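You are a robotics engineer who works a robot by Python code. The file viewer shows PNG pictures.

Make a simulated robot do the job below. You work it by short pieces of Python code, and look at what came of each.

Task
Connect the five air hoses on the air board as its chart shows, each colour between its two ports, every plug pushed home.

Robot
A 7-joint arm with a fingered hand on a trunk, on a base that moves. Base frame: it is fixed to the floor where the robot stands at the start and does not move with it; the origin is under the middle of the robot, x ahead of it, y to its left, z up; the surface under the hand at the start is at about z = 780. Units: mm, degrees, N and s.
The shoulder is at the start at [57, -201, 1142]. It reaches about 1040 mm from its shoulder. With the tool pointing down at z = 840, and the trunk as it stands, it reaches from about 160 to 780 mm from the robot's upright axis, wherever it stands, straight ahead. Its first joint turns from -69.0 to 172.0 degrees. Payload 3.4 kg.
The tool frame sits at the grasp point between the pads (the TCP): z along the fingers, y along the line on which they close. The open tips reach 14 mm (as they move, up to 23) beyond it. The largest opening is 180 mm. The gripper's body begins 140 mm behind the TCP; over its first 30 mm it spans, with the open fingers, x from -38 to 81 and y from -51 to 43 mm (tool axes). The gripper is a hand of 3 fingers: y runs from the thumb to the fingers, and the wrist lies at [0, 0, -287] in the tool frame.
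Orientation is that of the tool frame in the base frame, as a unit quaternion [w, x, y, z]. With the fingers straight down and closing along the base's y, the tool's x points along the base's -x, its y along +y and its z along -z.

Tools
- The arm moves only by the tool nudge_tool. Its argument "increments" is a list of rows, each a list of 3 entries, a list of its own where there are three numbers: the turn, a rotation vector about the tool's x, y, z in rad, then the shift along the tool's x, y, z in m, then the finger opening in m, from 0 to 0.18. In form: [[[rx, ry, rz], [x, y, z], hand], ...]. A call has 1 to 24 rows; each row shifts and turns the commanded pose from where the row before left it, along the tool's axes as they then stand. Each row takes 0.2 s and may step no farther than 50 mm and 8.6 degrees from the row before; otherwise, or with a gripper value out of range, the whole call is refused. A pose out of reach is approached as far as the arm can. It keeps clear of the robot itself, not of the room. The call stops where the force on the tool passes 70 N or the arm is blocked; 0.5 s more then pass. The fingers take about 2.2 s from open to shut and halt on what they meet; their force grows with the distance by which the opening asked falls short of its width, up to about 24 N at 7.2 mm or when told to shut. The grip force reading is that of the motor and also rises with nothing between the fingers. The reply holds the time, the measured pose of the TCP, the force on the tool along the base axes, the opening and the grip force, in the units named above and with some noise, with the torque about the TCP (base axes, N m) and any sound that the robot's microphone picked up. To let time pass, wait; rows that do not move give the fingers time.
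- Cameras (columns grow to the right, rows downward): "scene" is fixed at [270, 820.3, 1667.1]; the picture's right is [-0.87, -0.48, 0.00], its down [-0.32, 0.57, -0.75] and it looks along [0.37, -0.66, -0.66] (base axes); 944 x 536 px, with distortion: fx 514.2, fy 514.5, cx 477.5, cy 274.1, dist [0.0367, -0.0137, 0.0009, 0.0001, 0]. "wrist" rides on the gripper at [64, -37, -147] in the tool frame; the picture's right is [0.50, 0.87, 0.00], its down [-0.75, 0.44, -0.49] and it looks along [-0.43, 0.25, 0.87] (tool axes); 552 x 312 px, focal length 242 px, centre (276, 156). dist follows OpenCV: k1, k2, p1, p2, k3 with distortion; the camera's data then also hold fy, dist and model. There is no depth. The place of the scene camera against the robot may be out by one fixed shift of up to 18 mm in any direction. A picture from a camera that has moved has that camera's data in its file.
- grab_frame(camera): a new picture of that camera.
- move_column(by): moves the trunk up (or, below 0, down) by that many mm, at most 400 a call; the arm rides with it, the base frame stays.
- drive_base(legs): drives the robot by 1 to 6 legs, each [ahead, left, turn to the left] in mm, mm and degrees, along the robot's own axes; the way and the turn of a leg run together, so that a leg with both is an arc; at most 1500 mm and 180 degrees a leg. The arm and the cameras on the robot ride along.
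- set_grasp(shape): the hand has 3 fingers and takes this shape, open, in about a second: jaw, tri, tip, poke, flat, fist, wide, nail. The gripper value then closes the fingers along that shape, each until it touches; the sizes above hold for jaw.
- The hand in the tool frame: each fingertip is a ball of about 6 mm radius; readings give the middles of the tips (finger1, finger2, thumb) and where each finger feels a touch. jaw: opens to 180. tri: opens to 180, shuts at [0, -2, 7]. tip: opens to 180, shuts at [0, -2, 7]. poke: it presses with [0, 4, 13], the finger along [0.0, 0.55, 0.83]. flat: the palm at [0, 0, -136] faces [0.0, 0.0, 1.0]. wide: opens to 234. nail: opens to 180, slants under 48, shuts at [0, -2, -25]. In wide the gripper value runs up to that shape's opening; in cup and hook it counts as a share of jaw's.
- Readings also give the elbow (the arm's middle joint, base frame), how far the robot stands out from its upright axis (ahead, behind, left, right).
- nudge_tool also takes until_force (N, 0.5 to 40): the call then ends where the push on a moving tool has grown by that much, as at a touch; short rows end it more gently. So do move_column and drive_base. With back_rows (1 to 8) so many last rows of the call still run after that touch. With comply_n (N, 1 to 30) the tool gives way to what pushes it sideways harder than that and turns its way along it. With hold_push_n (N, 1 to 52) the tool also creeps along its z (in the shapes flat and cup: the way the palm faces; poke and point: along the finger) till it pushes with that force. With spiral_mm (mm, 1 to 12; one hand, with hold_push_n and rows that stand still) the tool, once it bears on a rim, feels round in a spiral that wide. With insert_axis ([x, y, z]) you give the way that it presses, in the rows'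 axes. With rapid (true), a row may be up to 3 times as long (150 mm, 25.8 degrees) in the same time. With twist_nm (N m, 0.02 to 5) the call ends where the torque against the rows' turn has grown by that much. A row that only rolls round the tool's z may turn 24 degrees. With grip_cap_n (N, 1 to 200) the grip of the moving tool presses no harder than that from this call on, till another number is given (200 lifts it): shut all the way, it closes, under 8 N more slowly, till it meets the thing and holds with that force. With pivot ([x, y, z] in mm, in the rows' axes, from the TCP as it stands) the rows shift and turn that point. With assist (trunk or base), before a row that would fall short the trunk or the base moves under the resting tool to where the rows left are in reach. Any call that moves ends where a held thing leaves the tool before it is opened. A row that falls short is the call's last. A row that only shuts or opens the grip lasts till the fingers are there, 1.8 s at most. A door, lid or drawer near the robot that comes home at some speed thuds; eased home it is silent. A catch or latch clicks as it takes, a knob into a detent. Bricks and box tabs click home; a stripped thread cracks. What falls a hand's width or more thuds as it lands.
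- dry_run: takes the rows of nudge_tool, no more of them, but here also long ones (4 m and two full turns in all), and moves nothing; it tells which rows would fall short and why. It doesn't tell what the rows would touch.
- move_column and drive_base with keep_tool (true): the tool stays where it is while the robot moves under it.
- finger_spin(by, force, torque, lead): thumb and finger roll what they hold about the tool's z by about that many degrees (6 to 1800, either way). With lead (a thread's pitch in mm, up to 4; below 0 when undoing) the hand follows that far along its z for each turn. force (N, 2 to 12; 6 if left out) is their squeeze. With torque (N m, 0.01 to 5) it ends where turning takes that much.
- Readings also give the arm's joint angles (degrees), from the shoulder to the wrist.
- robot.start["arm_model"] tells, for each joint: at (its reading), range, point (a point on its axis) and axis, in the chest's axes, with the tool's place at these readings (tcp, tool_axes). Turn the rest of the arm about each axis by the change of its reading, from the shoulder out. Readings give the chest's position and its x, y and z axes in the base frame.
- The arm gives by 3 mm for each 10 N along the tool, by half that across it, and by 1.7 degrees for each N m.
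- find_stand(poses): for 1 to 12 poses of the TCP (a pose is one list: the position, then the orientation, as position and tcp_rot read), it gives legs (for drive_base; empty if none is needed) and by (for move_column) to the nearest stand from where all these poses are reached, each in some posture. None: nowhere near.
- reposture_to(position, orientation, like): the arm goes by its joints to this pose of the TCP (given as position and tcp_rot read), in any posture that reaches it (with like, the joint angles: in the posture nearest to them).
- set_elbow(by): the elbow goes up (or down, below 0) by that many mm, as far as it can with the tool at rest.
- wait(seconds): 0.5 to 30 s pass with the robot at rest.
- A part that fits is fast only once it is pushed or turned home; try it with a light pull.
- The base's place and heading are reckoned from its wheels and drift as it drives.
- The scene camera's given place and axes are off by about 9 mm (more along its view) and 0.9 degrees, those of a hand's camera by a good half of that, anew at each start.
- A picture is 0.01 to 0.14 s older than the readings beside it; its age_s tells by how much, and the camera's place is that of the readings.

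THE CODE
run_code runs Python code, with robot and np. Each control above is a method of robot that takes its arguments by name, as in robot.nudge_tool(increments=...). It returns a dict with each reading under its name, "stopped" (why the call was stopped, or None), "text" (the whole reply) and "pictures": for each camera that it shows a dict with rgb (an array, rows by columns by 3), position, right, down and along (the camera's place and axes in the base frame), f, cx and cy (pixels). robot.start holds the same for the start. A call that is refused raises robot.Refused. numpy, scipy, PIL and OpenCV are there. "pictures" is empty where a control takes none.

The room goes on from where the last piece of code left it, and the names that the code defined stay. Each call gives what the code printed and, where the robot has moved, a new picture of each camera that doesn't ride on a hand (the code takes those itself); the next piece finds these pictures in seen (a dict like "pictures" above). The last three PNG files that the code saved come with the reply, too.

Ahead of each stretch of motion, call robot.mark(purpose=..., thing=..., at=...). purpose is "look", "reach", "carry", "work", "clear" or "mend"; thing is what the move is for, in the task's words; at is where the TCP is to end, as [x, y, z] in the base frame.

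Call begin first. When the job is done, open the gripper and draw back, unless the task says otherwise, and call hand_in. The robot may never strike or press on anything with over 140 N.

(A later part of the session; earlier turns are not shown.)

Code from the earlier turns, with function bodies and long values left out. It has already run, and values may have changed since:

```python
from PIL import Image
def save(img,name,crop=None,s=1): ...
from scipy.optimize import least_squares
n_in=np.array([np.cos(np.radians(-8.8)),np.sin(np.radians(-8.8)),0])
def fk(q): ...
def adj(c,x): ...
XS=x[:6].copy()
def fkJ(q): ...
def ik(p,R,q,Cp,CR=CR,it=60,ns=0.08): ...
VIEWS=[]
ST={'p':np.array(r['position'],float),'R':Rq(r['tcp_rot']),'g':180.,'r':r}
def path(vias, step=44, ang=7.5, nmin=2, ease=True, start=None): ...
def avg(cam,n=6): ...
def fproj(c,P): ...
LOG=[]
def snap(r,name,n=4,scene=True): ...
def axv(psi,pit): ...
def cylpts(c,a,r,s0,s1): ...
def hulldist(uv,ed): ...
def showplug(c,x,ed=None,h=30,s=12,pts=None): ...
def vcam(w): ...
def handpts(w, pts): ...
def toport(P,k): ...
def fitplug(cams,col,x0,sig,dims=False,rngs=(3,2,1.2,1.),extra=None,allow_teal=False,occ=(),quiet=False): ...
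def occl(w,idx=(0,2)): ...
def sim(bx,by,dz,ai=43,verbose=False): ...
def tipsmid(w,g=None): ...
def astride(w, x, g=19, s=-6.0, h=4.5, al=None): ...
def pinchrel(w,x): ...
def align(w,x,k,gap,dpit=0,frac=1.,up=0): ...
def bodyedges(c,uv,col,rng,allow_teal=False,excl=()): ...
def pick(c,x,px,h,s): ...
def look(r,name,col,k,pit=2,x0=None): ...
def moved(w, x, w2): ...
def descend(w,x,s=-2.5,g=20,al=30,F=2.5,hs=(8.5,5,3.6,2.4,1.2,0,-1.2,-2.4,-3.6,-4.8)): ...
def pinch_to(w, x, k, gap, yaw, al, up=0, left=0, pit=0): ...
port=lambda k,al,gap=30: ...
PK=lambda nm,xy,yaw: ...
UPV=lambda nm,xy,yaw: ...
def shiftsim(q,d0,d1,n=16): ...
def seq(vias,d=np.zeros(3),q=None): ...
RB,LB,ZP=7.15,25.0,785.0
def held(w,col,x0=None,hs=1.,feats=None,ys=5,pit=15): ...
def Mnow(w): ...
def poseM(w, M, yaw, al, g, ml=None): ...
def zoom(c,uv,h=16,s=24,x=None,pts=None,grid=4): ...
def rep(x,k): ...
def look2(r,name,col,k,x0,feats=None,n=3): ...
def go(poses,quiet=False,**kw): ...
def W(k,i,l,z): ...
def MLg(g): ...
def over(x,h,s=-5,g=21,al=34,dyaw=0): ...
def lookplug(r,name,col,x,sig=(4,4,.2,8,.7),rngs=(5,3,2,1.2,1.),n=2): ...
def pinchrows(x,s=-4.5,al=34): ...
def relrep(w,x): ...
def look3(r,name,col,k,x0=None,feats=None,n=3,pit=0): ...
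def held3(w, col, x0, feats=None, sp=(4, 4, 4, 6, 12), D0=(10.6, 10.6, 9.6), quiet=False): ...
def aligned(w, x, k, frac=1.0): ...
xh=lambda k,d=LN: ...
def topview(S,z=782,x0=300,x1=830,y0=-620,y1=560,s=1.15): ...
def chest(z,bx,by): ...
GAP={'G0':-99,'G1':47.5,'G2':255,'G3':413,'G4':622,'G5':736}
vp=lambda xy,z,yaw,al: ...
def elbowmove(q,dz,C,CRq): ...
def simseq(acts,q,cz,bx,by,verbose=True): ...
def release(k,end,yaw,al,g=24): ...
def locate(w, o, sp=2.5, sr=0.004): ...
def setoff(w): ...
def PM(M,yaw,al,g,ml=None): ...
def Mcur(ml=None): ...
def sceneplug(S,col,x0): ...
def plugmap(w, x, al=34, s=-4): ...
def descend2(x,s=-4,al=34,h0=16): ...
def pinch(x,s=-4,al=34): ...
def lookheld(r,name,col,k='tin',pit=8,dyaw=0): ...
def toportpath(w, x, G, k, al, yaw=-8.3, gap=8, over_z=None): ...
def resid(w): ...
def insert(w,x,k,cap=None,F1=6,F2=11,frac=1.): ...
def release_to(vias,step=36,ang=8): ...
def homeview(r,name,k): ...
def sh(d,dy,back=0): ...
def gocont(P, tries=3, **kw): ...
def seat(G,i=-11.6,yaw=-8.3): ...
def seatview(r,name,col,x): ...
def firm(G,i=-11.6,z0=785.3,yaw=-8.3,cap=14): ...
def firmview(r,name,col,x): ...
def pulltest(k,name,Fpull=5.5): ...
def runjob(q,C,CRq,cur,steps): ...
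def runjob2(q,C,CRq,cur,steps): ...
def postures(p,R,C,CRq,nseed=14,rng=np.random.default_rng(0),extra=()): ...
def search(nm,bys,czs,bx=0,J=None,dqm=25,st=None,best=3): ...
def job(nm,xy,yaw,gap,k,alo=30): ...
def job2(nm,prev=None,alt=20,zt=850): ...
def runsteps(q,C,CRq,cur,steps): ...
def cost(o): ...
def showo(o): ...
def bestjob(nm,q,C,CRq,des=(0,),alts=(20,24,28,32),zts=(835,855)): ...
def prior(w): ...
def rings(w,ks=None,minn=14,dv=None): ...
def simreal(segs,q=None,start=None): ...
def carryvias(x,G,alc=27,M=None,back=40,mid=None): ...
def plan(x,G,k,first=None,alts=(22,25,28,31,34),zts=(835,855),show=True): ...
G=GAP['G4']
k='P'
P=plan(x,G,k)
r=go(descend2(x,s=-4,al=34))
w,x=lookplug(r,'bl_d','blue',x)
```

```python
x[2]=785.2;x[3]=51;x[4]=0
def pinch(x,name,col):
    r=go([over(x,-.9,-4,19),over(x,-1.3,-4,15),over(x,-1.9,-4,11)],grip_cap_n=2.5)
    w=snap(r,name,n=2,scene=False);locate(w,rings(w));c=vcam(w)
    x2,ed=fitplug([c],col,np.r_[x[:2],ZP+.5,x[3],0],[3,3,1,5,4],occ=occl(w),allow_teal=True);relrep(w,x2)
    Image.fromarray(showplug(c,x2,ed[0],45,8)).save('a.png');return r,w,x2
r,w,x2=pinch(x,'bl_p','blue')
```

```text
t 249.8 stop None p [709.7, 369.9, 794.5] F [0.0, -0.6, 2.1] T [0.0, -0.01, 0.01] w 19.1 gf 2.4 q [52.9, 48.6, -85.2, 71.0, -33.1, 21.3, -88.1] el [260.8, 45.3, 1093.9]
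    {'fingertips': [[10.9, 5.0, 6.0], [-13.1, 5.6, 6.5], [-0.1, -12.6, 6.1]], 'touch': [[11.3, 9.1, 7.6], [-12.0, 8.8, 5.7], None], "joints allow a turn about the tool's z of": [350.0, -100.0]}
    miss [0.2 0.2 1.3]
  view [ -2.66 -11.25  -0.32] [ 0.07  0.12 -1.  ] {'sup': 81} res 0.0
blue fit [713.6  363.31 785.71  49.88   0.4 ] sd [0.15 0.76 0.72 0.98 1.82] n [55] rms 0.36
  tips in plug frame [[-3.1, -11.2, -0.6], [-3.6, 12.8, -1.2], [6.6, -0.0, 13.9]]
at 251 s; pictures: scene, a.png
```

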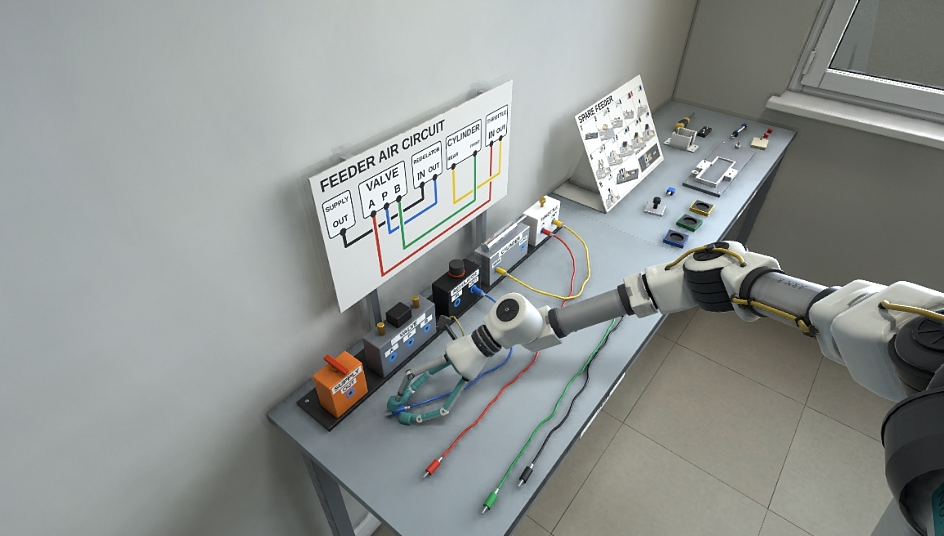

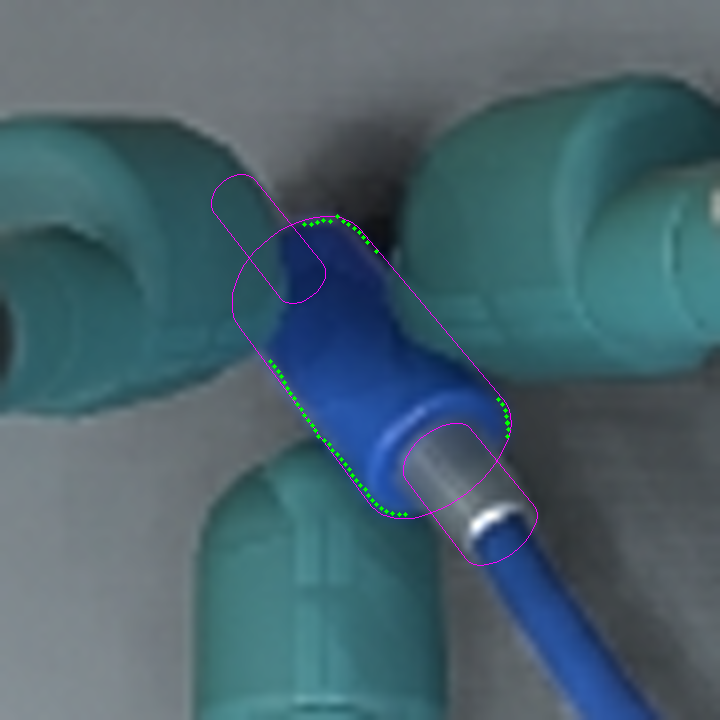

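```python
P=path(carryvias(x,G,M=Mcur()),step=24,ang=5.5)
showo(simreal([('carry',P)]))
robot.mark(purpose='carry',thing='the blue plug to port P',at=list(map(float,P[-1][0])))
r=gocont(P)
w,x=lookheld(r,'bl_g','blue',dyaw=6)
```

```text
carry    46   33  -80   84  -13  -57  -85 |  280  126 1027 sv 0.17 e 0 z 1024..1086 dq 8
t 255.3 stop None p [770.9, 354.4, 812.6] F [-0.3, -0.7, -0.9] T [-0.03, 0.04, 0.03] w 19.0 gf 2.2 q [45.0, 32.9, -79.0, 85.1, -14.5, -58.0, -86.3] el [278.1, 133.4, 1024.5]
    {'fingertips': [[12.0, 4.8, 7.5], [-12.6, 6.6, 6.7], [-0.1, -12.6, 6.1]], 'touch': [[7.0, 5.9, 4.8], [-6.7, 7.0, 7.4], None], "joints allow a turn about the tool's z of": [340.0, -130.0]}
    miss [-2.9  1.2  2.2]
  view [ -1.67 -11.53  -0.76] [ 0.12  0.13 -1.07] {'sup': 94, 'A': 141} res 0.0
blue fit [776.86 341.32 805.05  -0.37  18.86] sd [1.18 0.46 1.09 1.61 4.34] n [62] rms 0.84
  pinch at [-2.4   0.56 -2.47] yaw off 6.8
  pinch [-12.04 623.14 -26.03] plug [-10.47 622.88 -22.93]
at 257 s; pictures: scene, a.png, b.png
```

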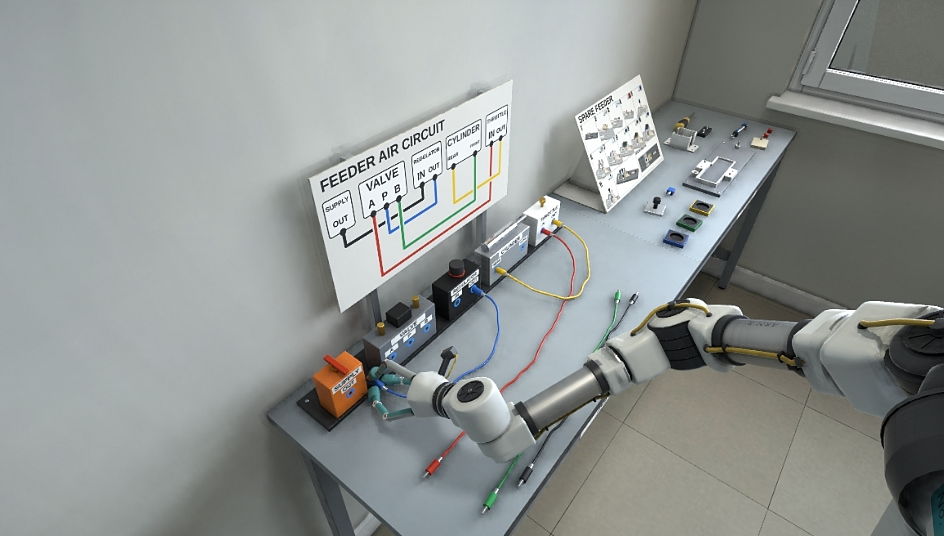

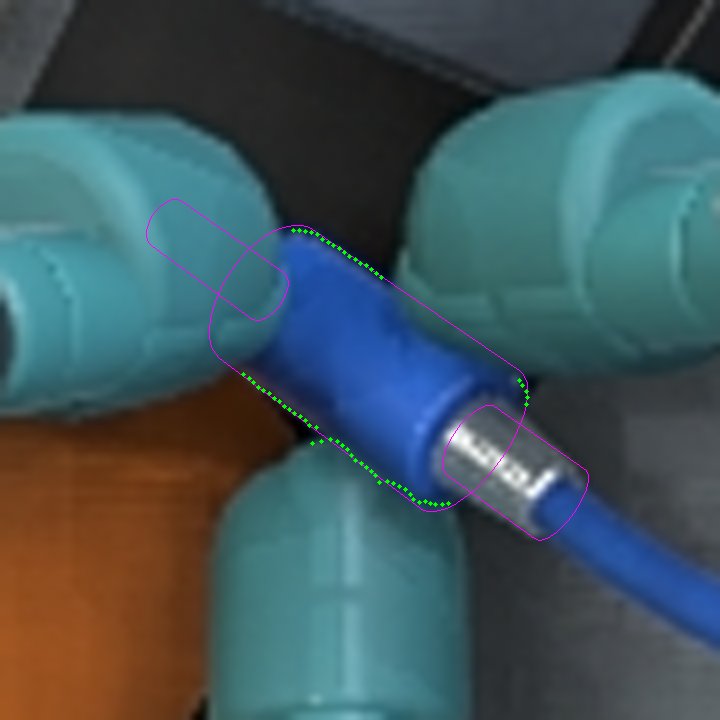

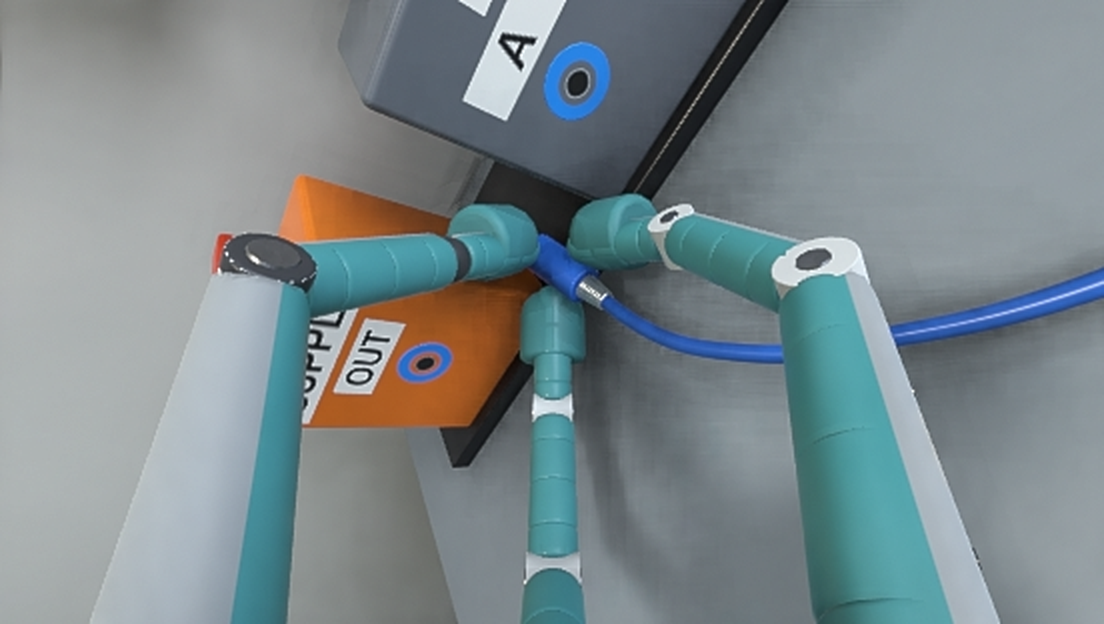

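```python
G=621.
r=seat(G,i=-11.3,yaw=-7.5)
w,x=seatview(r,'bl_s','blue',np.r_[W('tin',-8.8,G,795),-2,0])
```

```text
t 259.1 stop None p [772.5, 350.9, 798.9] F [-2.9, -0.8, 6.0] T [-0.01, -0.03, -0.01] w 19.0 gf 2.5 q [46.1, 32.9, -79.2, 84.0, -8.9, -56.2, -89.5] el [279.6, 131.6, 1028.6]
    {'fingertips': [[11.1, 2.5, 5.6], [-12.3, 6.2, 6.5], [0.3, -16.5, 6.6]], 'touch': [[10.1, 2.0, 11.3], [-8.9, 3.6, 8.1], [-1.6, -11.6, 9.2]], "joints allow a turn about the tool's z of": [350.0, -130.0]}
    miss [-2.3  0.   5.5]
  view [ -0.19 -10.97  -0.88] [ 0.11  0.11 -1.07] {'sup': 100, 'A': 154} res 0.0
blue fit [779.37 338.81 797.52   3.23  16.58] sd [ 1.4   0.58  1.3   3.43 10.29] n [62] rms 1.54
  tips in plug frame [[-5.9, -11.3, -5.2], [-3.9, 11.9, -9.5], [11.0, -2.8, 5.8]]
  pinch [-10.12 619.91 -40.59] 787.4
at 259 s; pictures: scene, a.png
```

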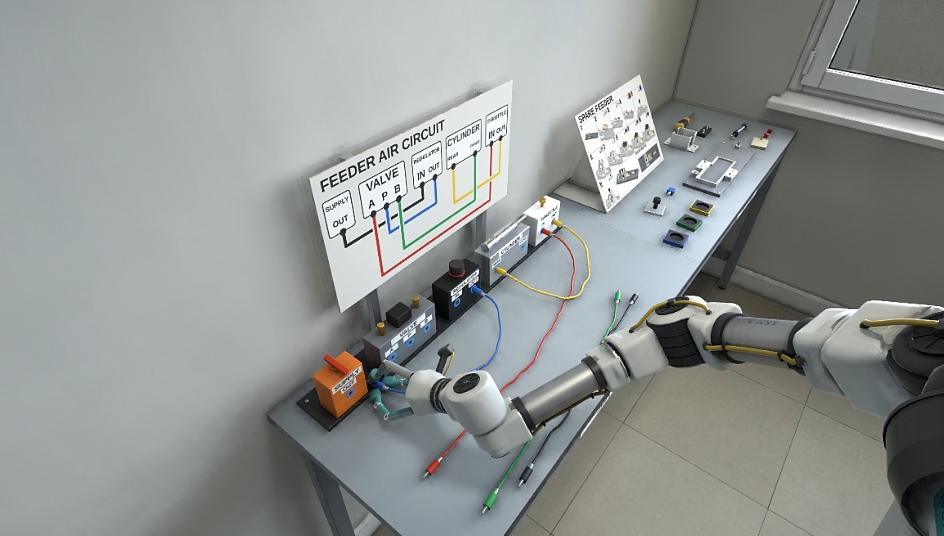

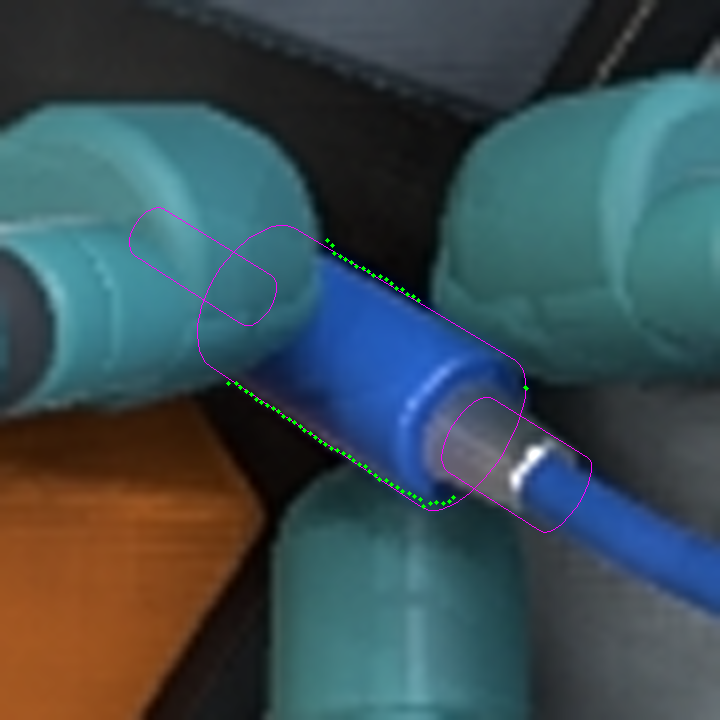

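```python
c=vcam(w)
x,ed=fitplug([c],'blue',np.r_[W('tin',-8.8,G+1,795.5),8,3],[3,3,.3,8,2.5],occ=occl(w),allow_teal=True);relrep(w,x);print(toport(x[:3],'tin'))
Image.fromarray(np.hstack([showplug(c,x,ed[0],35,10),zoom(c,fproj(c,x[:3])[0],25,14)])).save('a.png');save(w['rgb'],'b.png',None,2)
print([toport(p,'tin').round(1) for p in handpts(w,ST['r']['fingertips'])])
```

```text
blue fit [776.18 337.6  800.12   7.43   5.15] sd [1.06 0.44 0.99 1.1  3.47] n [60] rms 1.99
  tips in plug frame [[-2.4, -10.2, -9.1], [2.0, 12.7, -13.1], [12.5, -2.7, 5.0]]
[-10.6  619.1  -27.87]
[array([ -9.4, 608.8, -37.2]), array([-11. , 632.2, -40.7]), array([  1.6, 619.8, -21.8])]
at 259 s; pictures: a.png, b.png
```

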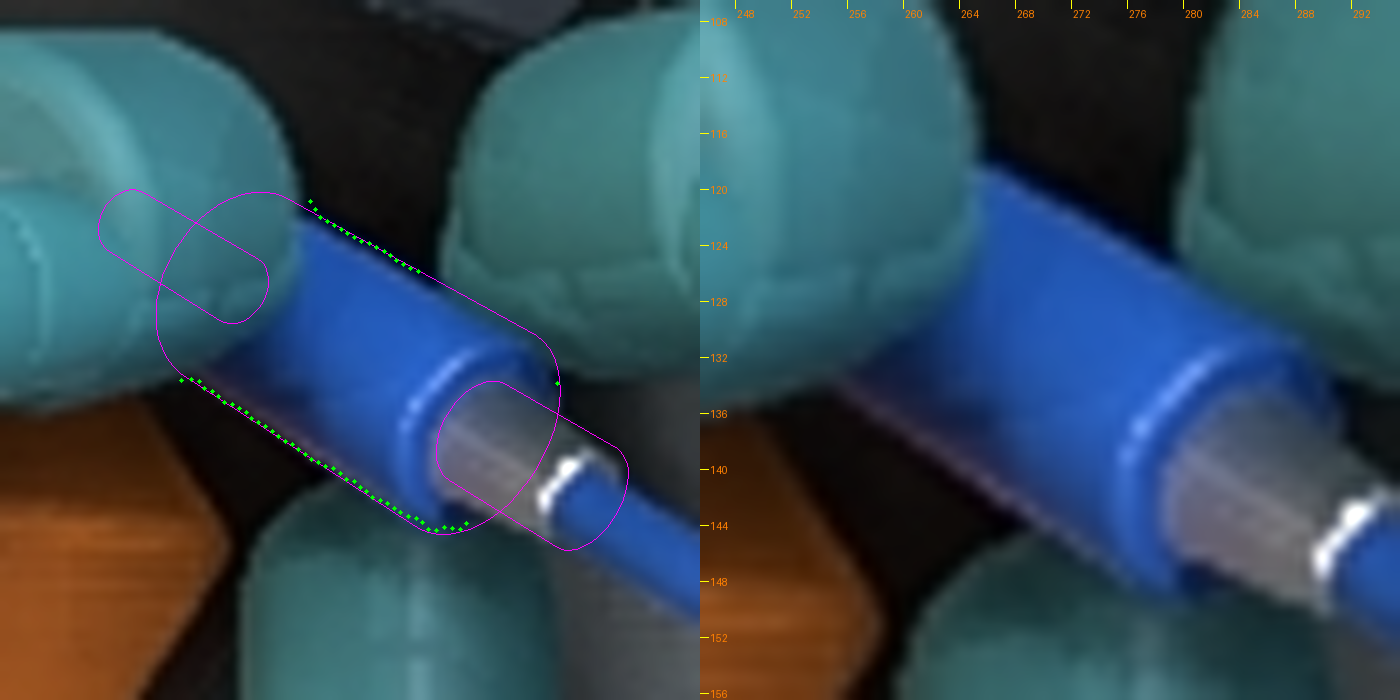

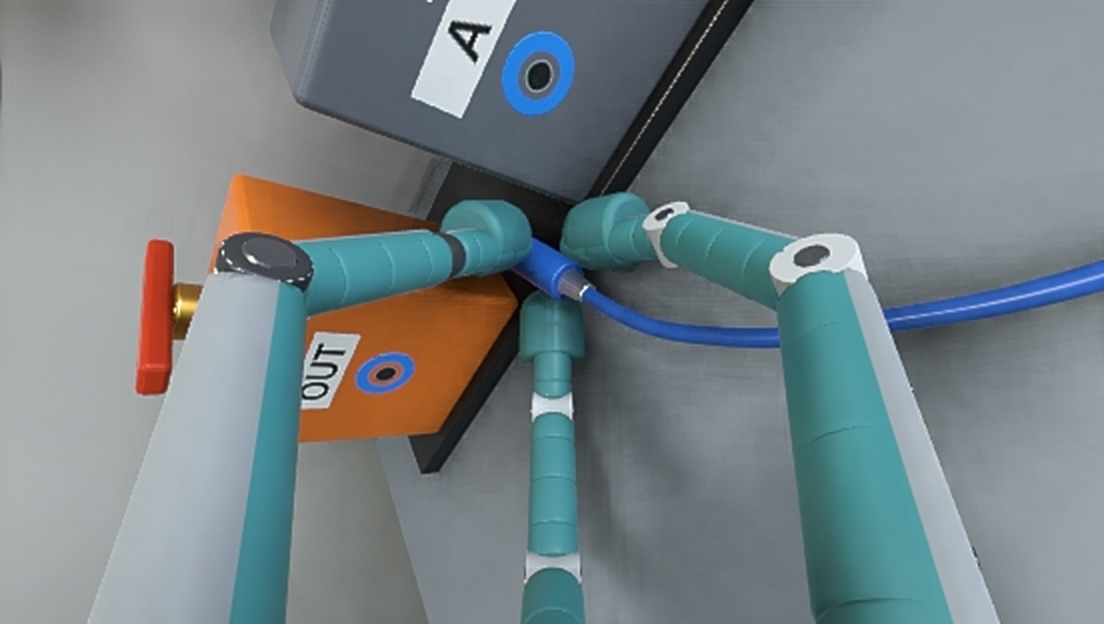

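```python
def hilite(c,u0,rad=4):
    u,v=np.round(u0).astype(int);im=c['rgb'][v-rad:v+rad+1,u-rad:u+rad+1].astype(float).min(2);m=np.clip(im-.72*im.max(),0,None)
    yy,xx=np.mgrid[v-rad:v+rad+1,u-rad:u+rad+1];return np.array([(m*xx).sum(),(m*yy).sum()])/m.sum()
wp=[v for v in VIEWS if v['name']=='bl_p'][-1];cp=vcam(wp);ap=axv(x2[3],x2[4])
hp=hilite(cp,fproj(cp,x2[:3]-ap*20)[0]);
ss=np.linspace(-26,-14,49);d=[np.linalg.norm(fproj(cp,x2[:3]+ap*s)[0]-hp) for s in ss];sh=ss[np.argmin(d)];print('highlight at s',sh,min(d),hp-fproj(cp,x2[:3]+ap*sh)[0])
h=hilite(c,[291,144.5]);print(h)
E=[e for e in ed[0] if e[1][0]<276.5 and e[1][1]>119];print(len(E))
T=handpts(w,ST['r']['fingertips'])
def res(x):
    a=axv(x[3],x[4]);P=cylpts(x[:3],a,RB-.25,-20,20)
    t=toport(x[:3],'tin')[0];ze=x[2]+(-2-t)*np.tan(np.radians(x[4]))
    D=T[2]-x[:3];dth=np.linalg.norm(D-(D@a)*a)
    return np.r_[hulldist(fproj(c,P),E)/.7,(fproj(c,x[:3]+a*sh)[0]-h)/.7,(ze-795.6)/.4,(dth-10.3)/1.,(x[4]-3)/6]
s=least_squares(res,np.r_[W('tin',-6,622,795.5),8,3],loss='soft_l1');x=np.r_[s.x,RB,LB];print(x,toport(x[:3],'tin'),s.fun[-5:].round(1));relrep(w,x)
Image.fromarray(showplug(c,x,E,35,10)).save('a.png')
```

```text
highlight at s -20.25 0.5636788492607985 [-0.37  0.43]
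[291.38 144.54]
45
[778.47 339.05 796.58   8.63   1.16   7.15  25.  ] [ -8.55 620.87 -31.4 ] [-0.2  0.4  2.8 -0.  -0.3]
  tips in plug frame [[-4.4, -11.3, -5.7], [0.8, 11.6, -9.3], [9.6, -4.0, 9.5]]
at 259 s; pictures: a.png
```

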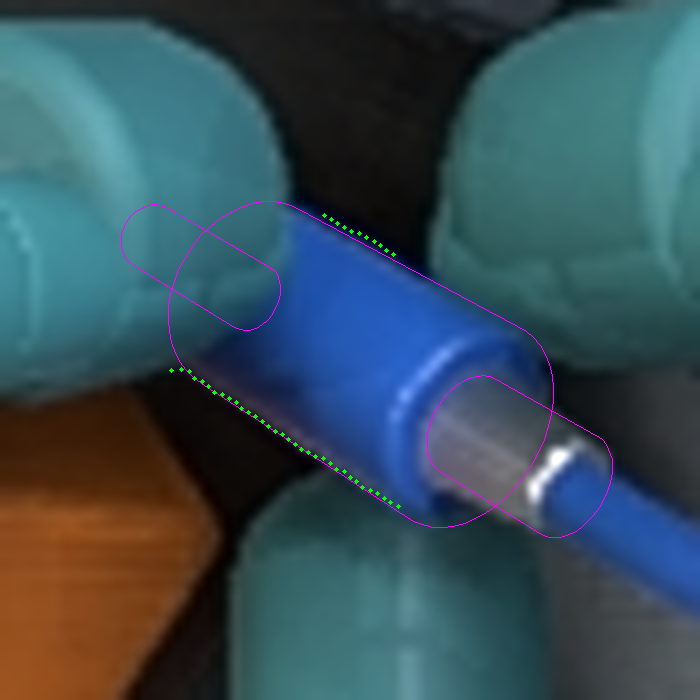

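```python
r=gocont([PM(W('tin',-12.8,G+.5,785.3),-4.5,33,14.5),PM(W('tin',-13.8,G+1,785.3),-1,33,14.5)])
r=firm(G+1,i=-13.8,yaw=-1)
w,x=firmview(r,'bl_f','blue',np.r_[W('tin',-10,G+1,799),5,0])
```

```text
t 260.1 stop None p [770.8, 351.7, 796.6] F [0.8, 0.6, 4.3] T [0.01, -0.06, -0.01] w 18.6 gf 2.2 q [46.2, 36.4, -80.1, 85.4, -8.8, -49.0, -91.7] el [273.8, 112.0, 1036.7]
    {'fingertips': [[10.0, 5.8, 5.6], [-10.9, 6.3, 6.3], [0.7, -17.3, 7.0]], 'touch': [None, None, [-1.6, -13.7, 8.7]], "joints allow a turn about the tool's z of": [360.0, -130.0]}
    miss [-1.7 -0.2  2.7]
t 261.8 stop None p [770.1, 352.3, 801.1] F [0.0, -0.5, 0.2] T [0.0, 0.01, 0.0] w 9.9 gf 0.1 q [42.9, 35.9, -78.4, 83.5, -20.2, -47.4, -85.3] el [263.0, 114.4, 1020.9]
    {'fingertips': [[6.7, 1.7, 6.3], [-7.1, 4.1, 5.9], [0.9, -9.6, 6.1]], 'touch': [None, None, [-7.0, -12.4, 0.8]], "joints allow a turn about the tool's z of": [360.0, -130.0]}
    miss [-1.2  0.4 -0.2]
  view [ -0.49 -10.94   0.13] [ 0.15  0.09 -1.09] {'sup': 94, 'A': 155} res 0.0
blue fit [776.9  340.85 795.61   5.07  -5.46] sd [ 4.01  4.01  1.32  6.   12.04] n [0] rms 0.29
  tips in plug frame [[-1.0, -7.0, -1.3], [-0.8, 6.9, -3.2], [3.5, -1.8, 9.4]]
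   [-10.35 622.42 -32.38]
at 262 s; pictures: scene, a.png
```

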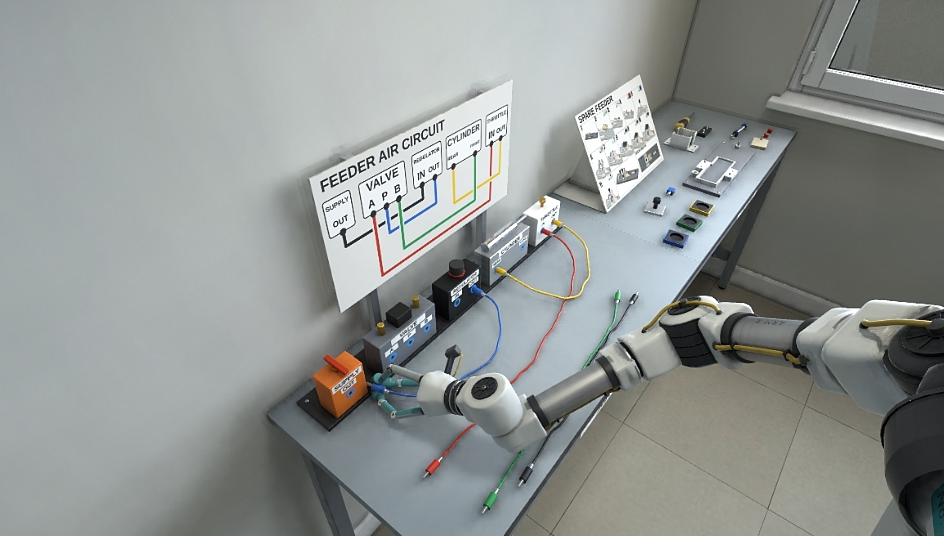

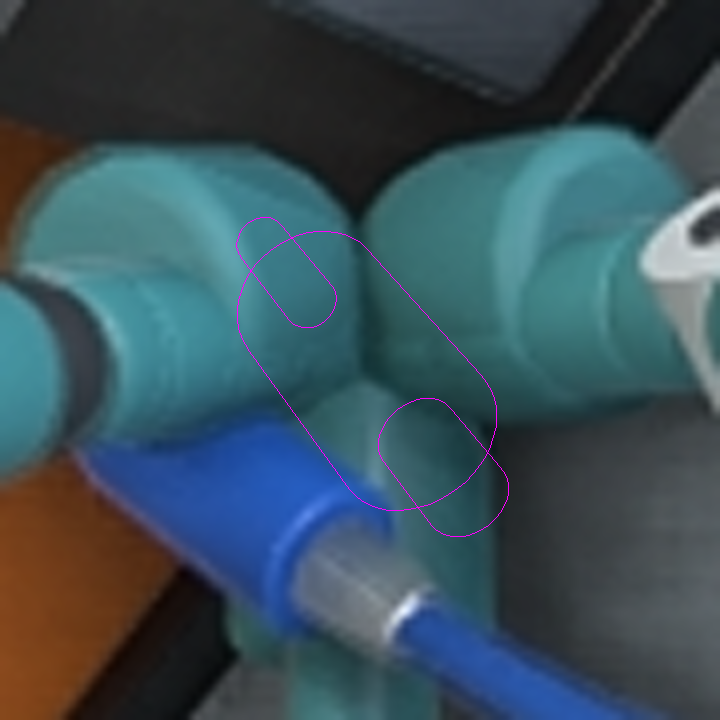

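```python
w=snap(ST['r'],'bl_out',n=3,scene=False);locate(w,rings(w));setoff(w);c=vcam(w);Sx=adj(avg('scene',4),XS)
save(w['rgb'],'b.png',None,2)
x,ed=fitplug([c,Sx],'blue',np.r_[W('tin',-9,633,806),8,5],[5,5,5,10,12],occ=occl(w),allow_teal=True,rngs=(5,3,2,1.2,1));relrep(w,x);print(toport(x[:3],'tin'))
Image.fromarray(np.hstack([showplug(c,x,ed[0],35,10),showplug(Sx,x,ed[1],25,14)])).save('a.png')
print(ST['r']['text'])
```

```text
view [ -0.51 -10.97   0.16] [ 0.16  0.09 -1.09] {'sup': 94, 'A': 155} res 0.0
blue fit [768.07 351.31 807.15  11.9   11.73] sd [0.48 0.3  0.4  0.81 1.61] n [78, 35] rms 0.51
  tips in plug frame [[1.8, -18.8, -13.4], [3.1, -5.0, -15.6], [9.9, -14.3, -4.7]]
[-20.6  631.49 -20.84]
clock: 261.8
position: [770.1, 352.3, 801.1]
tcp_rot: [0.37, -0.603, 0.603, -0.369]
contact_force: [0.0, -0.5, 0.2]
wrist_torque: [0.0, 0.01, 0.0]
grip_width: 9.9
grasp_force: 0.1
shape: jaw
fingertips: [[6.7, 1.7, 6.3], [-7.1, 4.1, 5.9], [0.9, -9.6, 6.1]]
touch: [-, -, [-7.0, -12.4, 0.8]]
joint angles: [42.9, 35.9, -78.4, 83.5, -20.2, -47.4, -85.3]
elbow: [263.0, 114.4, 1020.9]
joints allow a turn about the tool's z of: [360.0, -130.0]
trunk travel left (down, up): [-372.0, 170.0]
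robot x, y, heading: [3.1, 506.7, 1.2]
stands out: [782.0, 259.0, 260.0, 485.0]
chest position: [15.4, 504.9, 1264.7]
chest axes: [[0.9995, 0.0162, -0.0279], [-0.0161, 0.9999, 0.004], [0.0279, -0.0036, 0.9996]]
at 262 s; pictures: b.png, a.png
```

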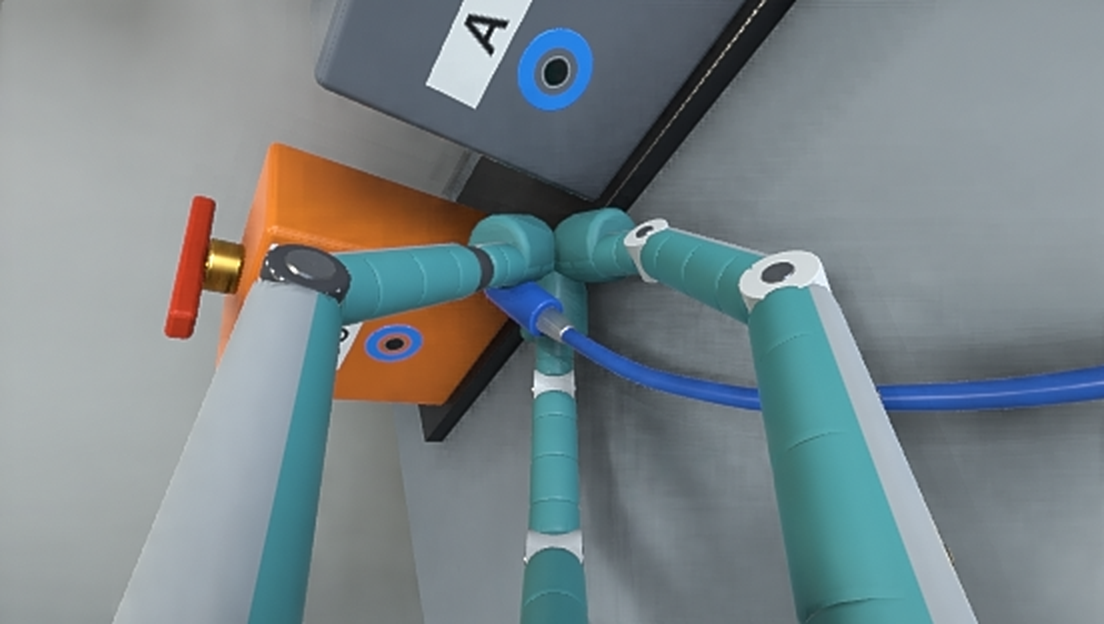

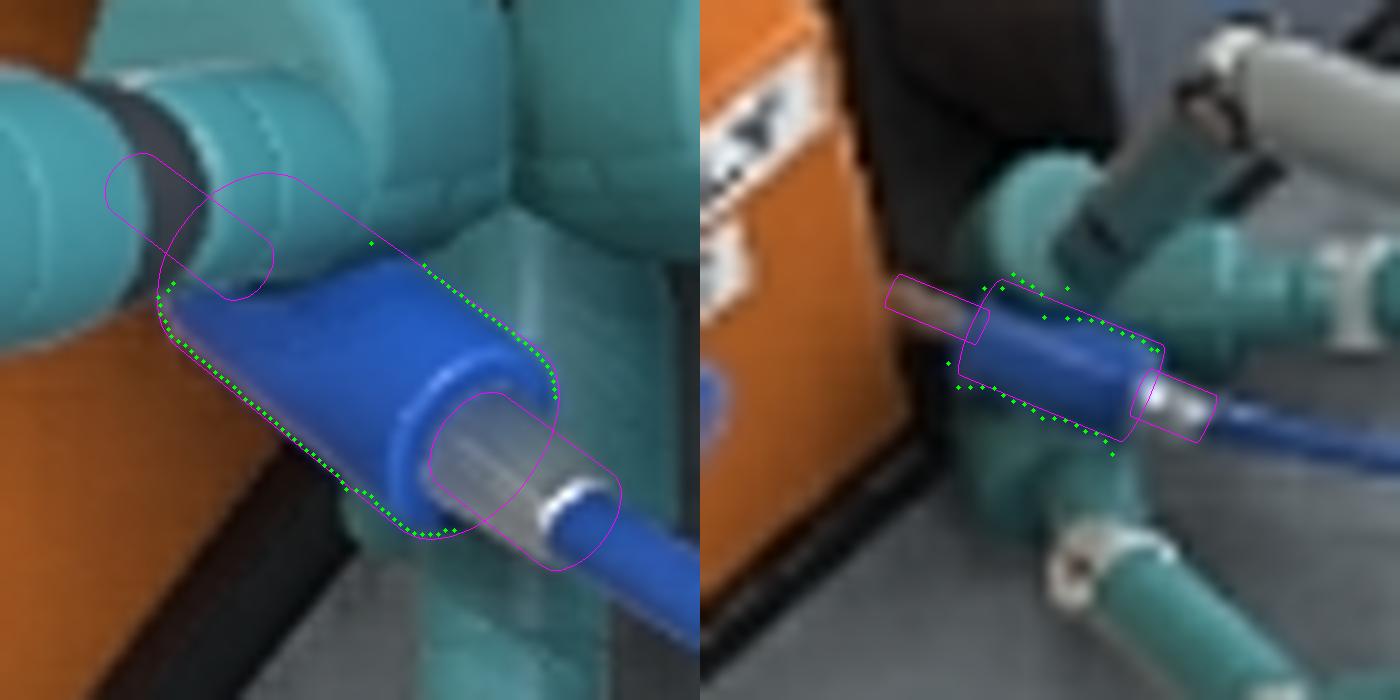

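```python
for i,(cmd,p,R,d) in enumerate(LOG):
    t=toport(p,'tin')
    if t[0]>-25 and p[2]<815:
        print(i,d.get('clock'),'g',round(cmd[2],1),'in %.1f left %.0f z %.1f cz %.1f al %.0f'%(t[0],t[1],p[2],cmd[0][2],np.degrees(np.arcsin(-R[2,2]))),'F',d.get('contact_force'),'gf',d.get('grasp_force'),d.get('fingertips'),d.get('touch'))
```

```text
45 128.9 g 11.0 in -15.8 left 53 z 812.0 cz 810.1 al 31 F [0.0, -0.1, 0.4] gf 2.7 [[12.0, 6.0, 6.2], [-11.8, 6.1, 6.0], [-0.2, -13.1, 5.8]] [[6.3, 6.0, 6.0], [-7.3, 5.8, 7.5], None]
46 132.3 g 11 in -15.5 left 52 z 801.3 cz 799.0 al 32 F [0.3, -0.6, 2.1] gf 2.4 [[12.0, 6.0, 6.2], [-11.7, 4.1, 6.5], [-0.6, -12.9, 6.8]] [[6.8, 4.8, 6.1], [-6.4, 4.0, 6.1], [0.4, -9.8, 9.9]]
47 133.3 g 11 in -15.3 left 53 z 799.1 cz 795.7 al 32 F [-1.0, 0.0, 3.9] gf 2.5 [[11.5, 4.8, 6.4], [-11.4, 5.6, 6.2], [0.9, -15.4, 8.1]] [[11.3, 1.2, 12.1], None, [-0.2, -13.1, 10.2]]
48 134.8 g 0 in -15.4 left 51 z 800.1 cz 801.2 al 29 F [-0.2, -0.3, 0.6] gf 8.0 [[8.9, 4.0, 5.7], [-8.5, 5.5, 5.7], [0.0, -11.9, 6.2]] [[6.0, 2.0, 4.6], [-4.9, 1.8, 4.8], [0.0, -10.5, 7.0]]
57 163.5 g 11.0 in -13.7 left 261 z 810.1 cz 808.8 al 30 F [0.0, -0.3, -0.1] gf 4.9 [[10.8, 5.5, 6.2], [-10.9, 4.4, 7.0], [0.3, -9.2, 4.6]] [[7.3, 5.1, 7.3], [-6.7, 4.5, 7.0], None]
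58 164.7 g 11 in -13.1 left 261 z 805.6 cz 796.5 al 32 F [-1.1, 0.6, 0.9] gf 2.6 [[11.4, 6.2, 7.1], [-12.2, 5.1, 5.9], [0.5, -11.5, 5.7]] [[7.1, 5.1, 7.2], [-7.1, 5.2, 7.0], None]
59 165.7 g 11 in -14.1 left 261 z 800.6 cz 797.7 al 31 F [0.9, 0.3, 4.0] gf 2.2 [[11.4, 6.2, 7.1], [-12.3, 3.9, 6.8], [0.3, -13.8, 6.8]] [[5.5, 4.1, 5.5], [-7.4, 3.1, 5.9], [0.8, -9.8, 9.6]]
60 166.7 g 11 in -13.3 left 262 z 799.2 cz 795.4 al 31 F [-0.5, 0.5, 5.0] gf 1.8 [[11.8, 4.9, 6.1], [-12.3, 3.9, 6.8], [0.3, -14.8, 7.6]] [[6.0, 3.0, 5.5], [-10.3, 1.9, 11.4], [-0.1, -11.0, 9.1]]
61 168.2 g 0 in -15.2 left 261 z 804.0 cz 802.8 al 29 F [0.2, 0.2, -0.1] gf 14.3 [[9.8, 2.8, 6.0], [-10.5, 3.1, 6.0], [0.0, -9.7, 4.7]] [[5.9, 3.3, 6.6], [-6.9, 2.9, 5.1], [-0.8, -8.2, 5.6]]
74 193.8 g 11.0 in -12.3 left 252 z 812.5 cz 811.2 al 29 F [1.0, 0.0, -0.4] gf 0.2 [[11.3, 6.0, 7.8], [-10.6, 5.7, 6.8], [-1.1, -12.1, 6.7]] [[7.2, 5.8, 7.6], [-7.3, 6.2, 7.8], None]
75 195.4 g 14.5 in -14.9 left 257 z 798.4 cz 795.2 al 33 F [-0.3, 0.3, 2.7] gf 0.1 [[7.2, 8.8, 6.6], [-6.8, 8.8, 5.6], [-0.7, -16.5, 7.5]] [[4.0, 7.2, 4.6], [-5.9, 8.8, 4.1], [-0.3, -12.6, 10.9]]
76 197.1 g 0 in -15.6 left 255 z 803.8 cz 803.1 al 27 F [-1.1, -0.1, -0.1] gf 14.3 [[3.3, 6.3, 5.6], [-4.3, 6.7, 4.9], [-0.2, -14.7, 7.3]] [[0.8, 4.3, 5.4], [-2.7, 4.3, 5.3], [-0.1, -12.4, 8.2]]
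87 222.8 g 11.0 in -12.1 left -97 z 811.9 cz 811.6 al 29 F [-0.6, 1.0, -0.7] gf 2.2 [[12.6, 6.1, 5.7], [-11.8, 4.9, 6.2], [-0.1, -11.5, 5.7]] [[7.4, 5.9, 5.9], [-6.8, 5.8, 6.5], None]
88 226.6 g 14.5 in -11.0 left -91 z 798.3 cz 796.3 al 33 F [-0.6, 0.1, 4.5] gf 2.7 [[11.2, 5.5, 6.0], [-10.8, 5.9, 6.3], [0.6, -15.3, 5.8]] [None, [-5.5, 4.8, 3.6], [0.5, -11.0, 9.1]]
89 228.1 g 0 in -13.3 left -92 z 804.3 cz 804.2 al 27 F [-0.2, 0.0, -0.2] gf 9.4 [[10.2, 3.9, 6.5], [-10.1, 3.8, 5.4], [0.2, -10.5, 5.5]] [[5.8, 3.4, 4.8], [-6.5, 3.5, 4.9], [-0.5, -8.3, 6.5]]
99 255.3 g 11.0 in -18.3 left 635 z 812.6 cz 810.4 al 29 F [-0.3, -0.7, -0.9] gf 2.2 [[12.0, 4.8, 7.5], [-12.6, 6.6, 6.7], [-0.1, -12.6, 6.1]] [[7.0, 5.9, 4.8], [-6.7, 7.0, 7.4], None]
100 259.1 g 14.5 in -16.2 left 632 z 798.9 cz 793.4 al 33 F [-2.9, -0.8, 6.0] gf 2.5 [[11.1, 2.5, 5.6], [-12.3, 6.2, 6.5], [0.3, -16.5, 6.6]] [[10.1, 2.0, 11.3], [-8.9, 3.6, 8.1], [-1.6, -11.6, 9.2]]
101 260.1 g 14.5 in -18.0 left 632 z 796.6 cz 793.9 al 33 F [0.8, 0.6, 4.3] gf 2.2 [[10.0, 5.8, 5.6], [-10.9, 6.3, 6.3], [0.7, -17.3, 7.0]] [None, None, [-1.6, -13.7, 8.7]]
102 261.8 g 0 in -18.7 left 633 z 801.1 cz 801.3 al 27 F [0.0, -0.5, 0.2] gf 0.1 [[6.7, 1.7, 6.3], [-7.1, 4.1, 5.9], [0.9, -9.6, 6.1]] [None, None, [-7.0, -12.4, 0.8]]
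at 262 s; pictures: none, as the robot has not moved
```

```python
M=Mcur();print(toport(M,'tin'),M)
P=path([PM(W('tin',-30,G+3,792.5),2,28,0),PM(W('tin',-52,G+8,789.5),8,32,0),PM(W('tin',-62,G+12,787.5),12,34,0)],step=7,ang=2.5)
showo(simreal([('back',P)]))
robot.mark(purpose='mend',thing='set the slipped blue plug down for a new pinch',at=list(map(float,P[-1][0])))
r=go(P)
w=snap(r,'bl_back',n=2,scene=False);locate(w,rings(w));setoff(w);c=vcam(w);Sx=adj(avg('scene',3),XS)
save(w['rgb'],'b.png',None,2)
Image.fromarray(np.hstack([zoom(c,fproj(c,Mcur())[0],45,8),zoom(Sx,fproj(Sx,Mcur())[0],36,10)])).save('a.png')
```

```text
[-11.93 621.9  -37.45] [775.27 340.56 790.54]
   back     46   44  -83   94   -8  -39  -96 |  249   63 1056 sv 0.32 e 0 z 1022..1057 dq 3
t 263.7 stop stopped in row 4: the held thing left the tool; the commanded pose is now the measured one p [761.1, 354.4, 804.3] F [-0.1, 0.4, -1.0] T [0.02, 0.01, -0.03] w 0.2 gf 8.9 q [42.6, 37.6, -78.6, 86.1, -19.6, -46.8, -86.1] el [257.4, 101.8, 1027.7]
    {'fingertips': [[3.8, 1.7, 6.7], [-5.1, 2.0, 7.0], [0.1, -5.1, 5.9]], "joints allow a turn about the tool's z of": [360.0, -130.0], 'stopped in row 4': 'the held thing left the tool; the commanded pose is now the measured one'}
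    miss [ 37.  -14.3   5.7]
  view [ -0.53 -10.05  -1.86] [ 0.2   0.12 -1.12] {'sup': 53, 'A': 149} res 0.0
at 264 s; pictures: scene, b.png, a.png
```

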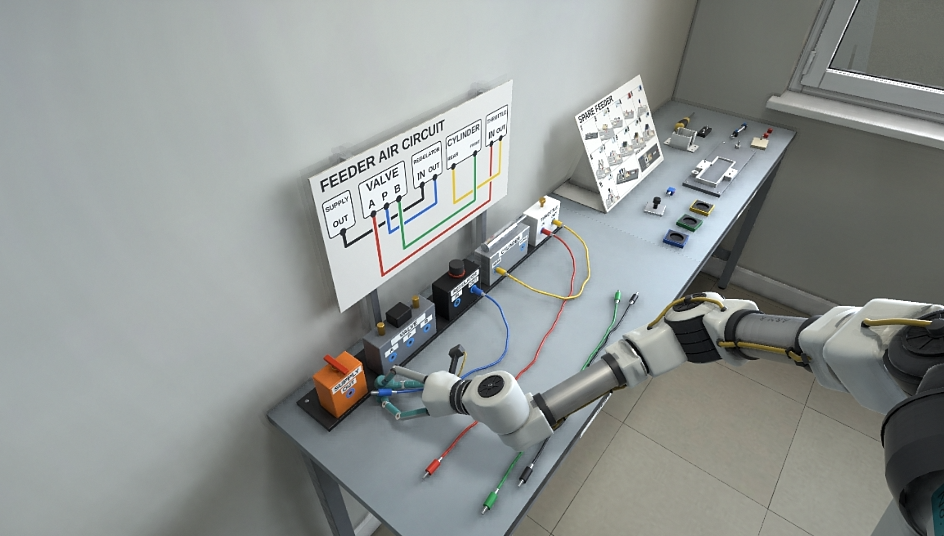

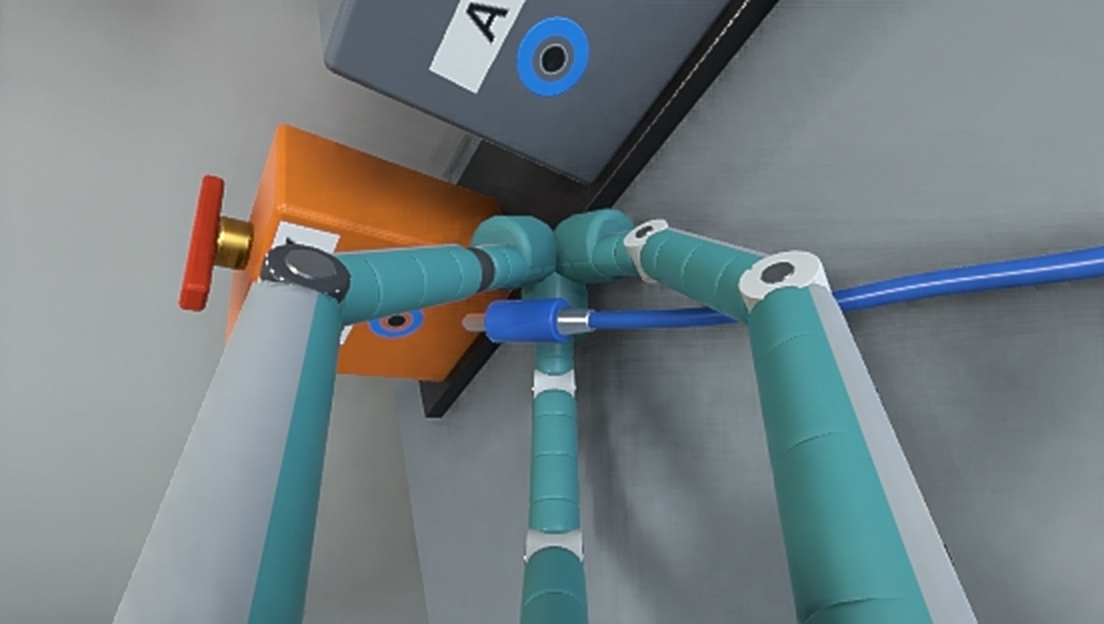

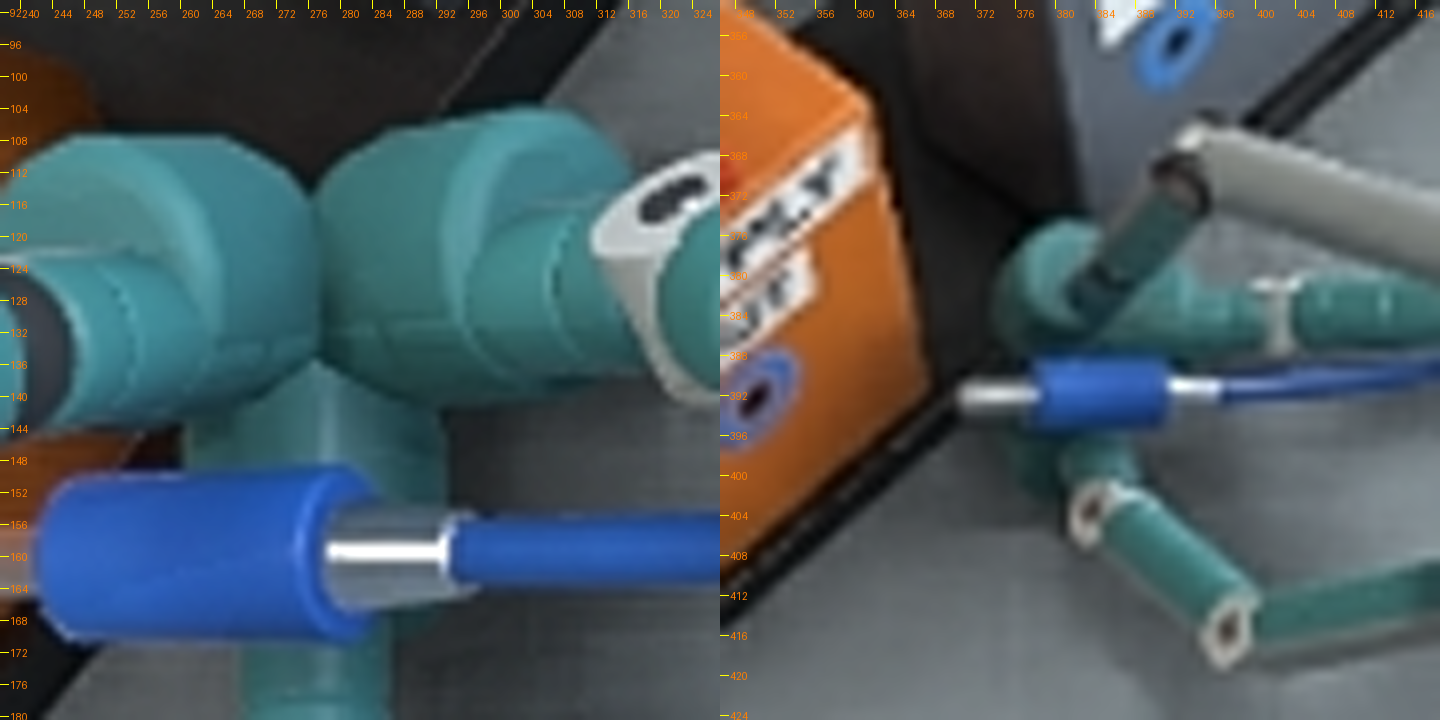

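```python
M=Mcur();print(toport(M,'tin'),M)
P=path([PM(W('tin',-36,G+8,789.5),8,32,0),PM(W('tin',-46,G+12,787.5),16,34,0)],step=8,ang=4)
P+=[PM(W('tin',-47,G+13,787.3),18,34,12),PM(W('tin',-49,G+15,787.6),20,34,24),PM(W('tin',-51,G+17,788.5),22,34,34)]
r=go(P)
w=snap(r,'bl_back2',n=2,scene=False);locate(w,rings(w));setoff(w);c=vcam(w);Sx=adj(avg('scene',3),XS)
save(w['rgb'],'b.png',None,2)
Image.fromarray(np.hstack([zoom(c,fproj(c,Mcur())[0],45,8),zoom(Sx,fproj(Sx,Mcur())[0],36,10)])).save('a.png')
```

```text
[-21.66 622.5  -35.41] [765.73 342.57 792.58]
t 266.2 stop None p [734.6, 371.5, 799.6] F [-0.2, 0.6, 1.8] T [-0.01, -0.02, 0.0] w 34.6 gf 0.1 q [50.0, 46.7, -86.7, 90.6, -5.2, -25.9, -101.3] el [254.0, 56.2, 1075.3]
    {'fingertips': [[20.0, 11.4, 7.7], [-19.6, 11.1, 6.7], [0.4, -23.1, 7.7]], 'touch': [[26.4, 20.3, 6.5], [-26.5, 18.4, 3.7], None], "joints allow a turn about the tool's z of": [360.0, -140.0]}
    miss [-0.3 -1.  -0.6]
  view [ -0.91 -10.47  -0.63] [ 0.18  0.1  -1.1 ] {'sup': 90} res 0.0
at 267 s; pictures: scene, b.png, a.png
```

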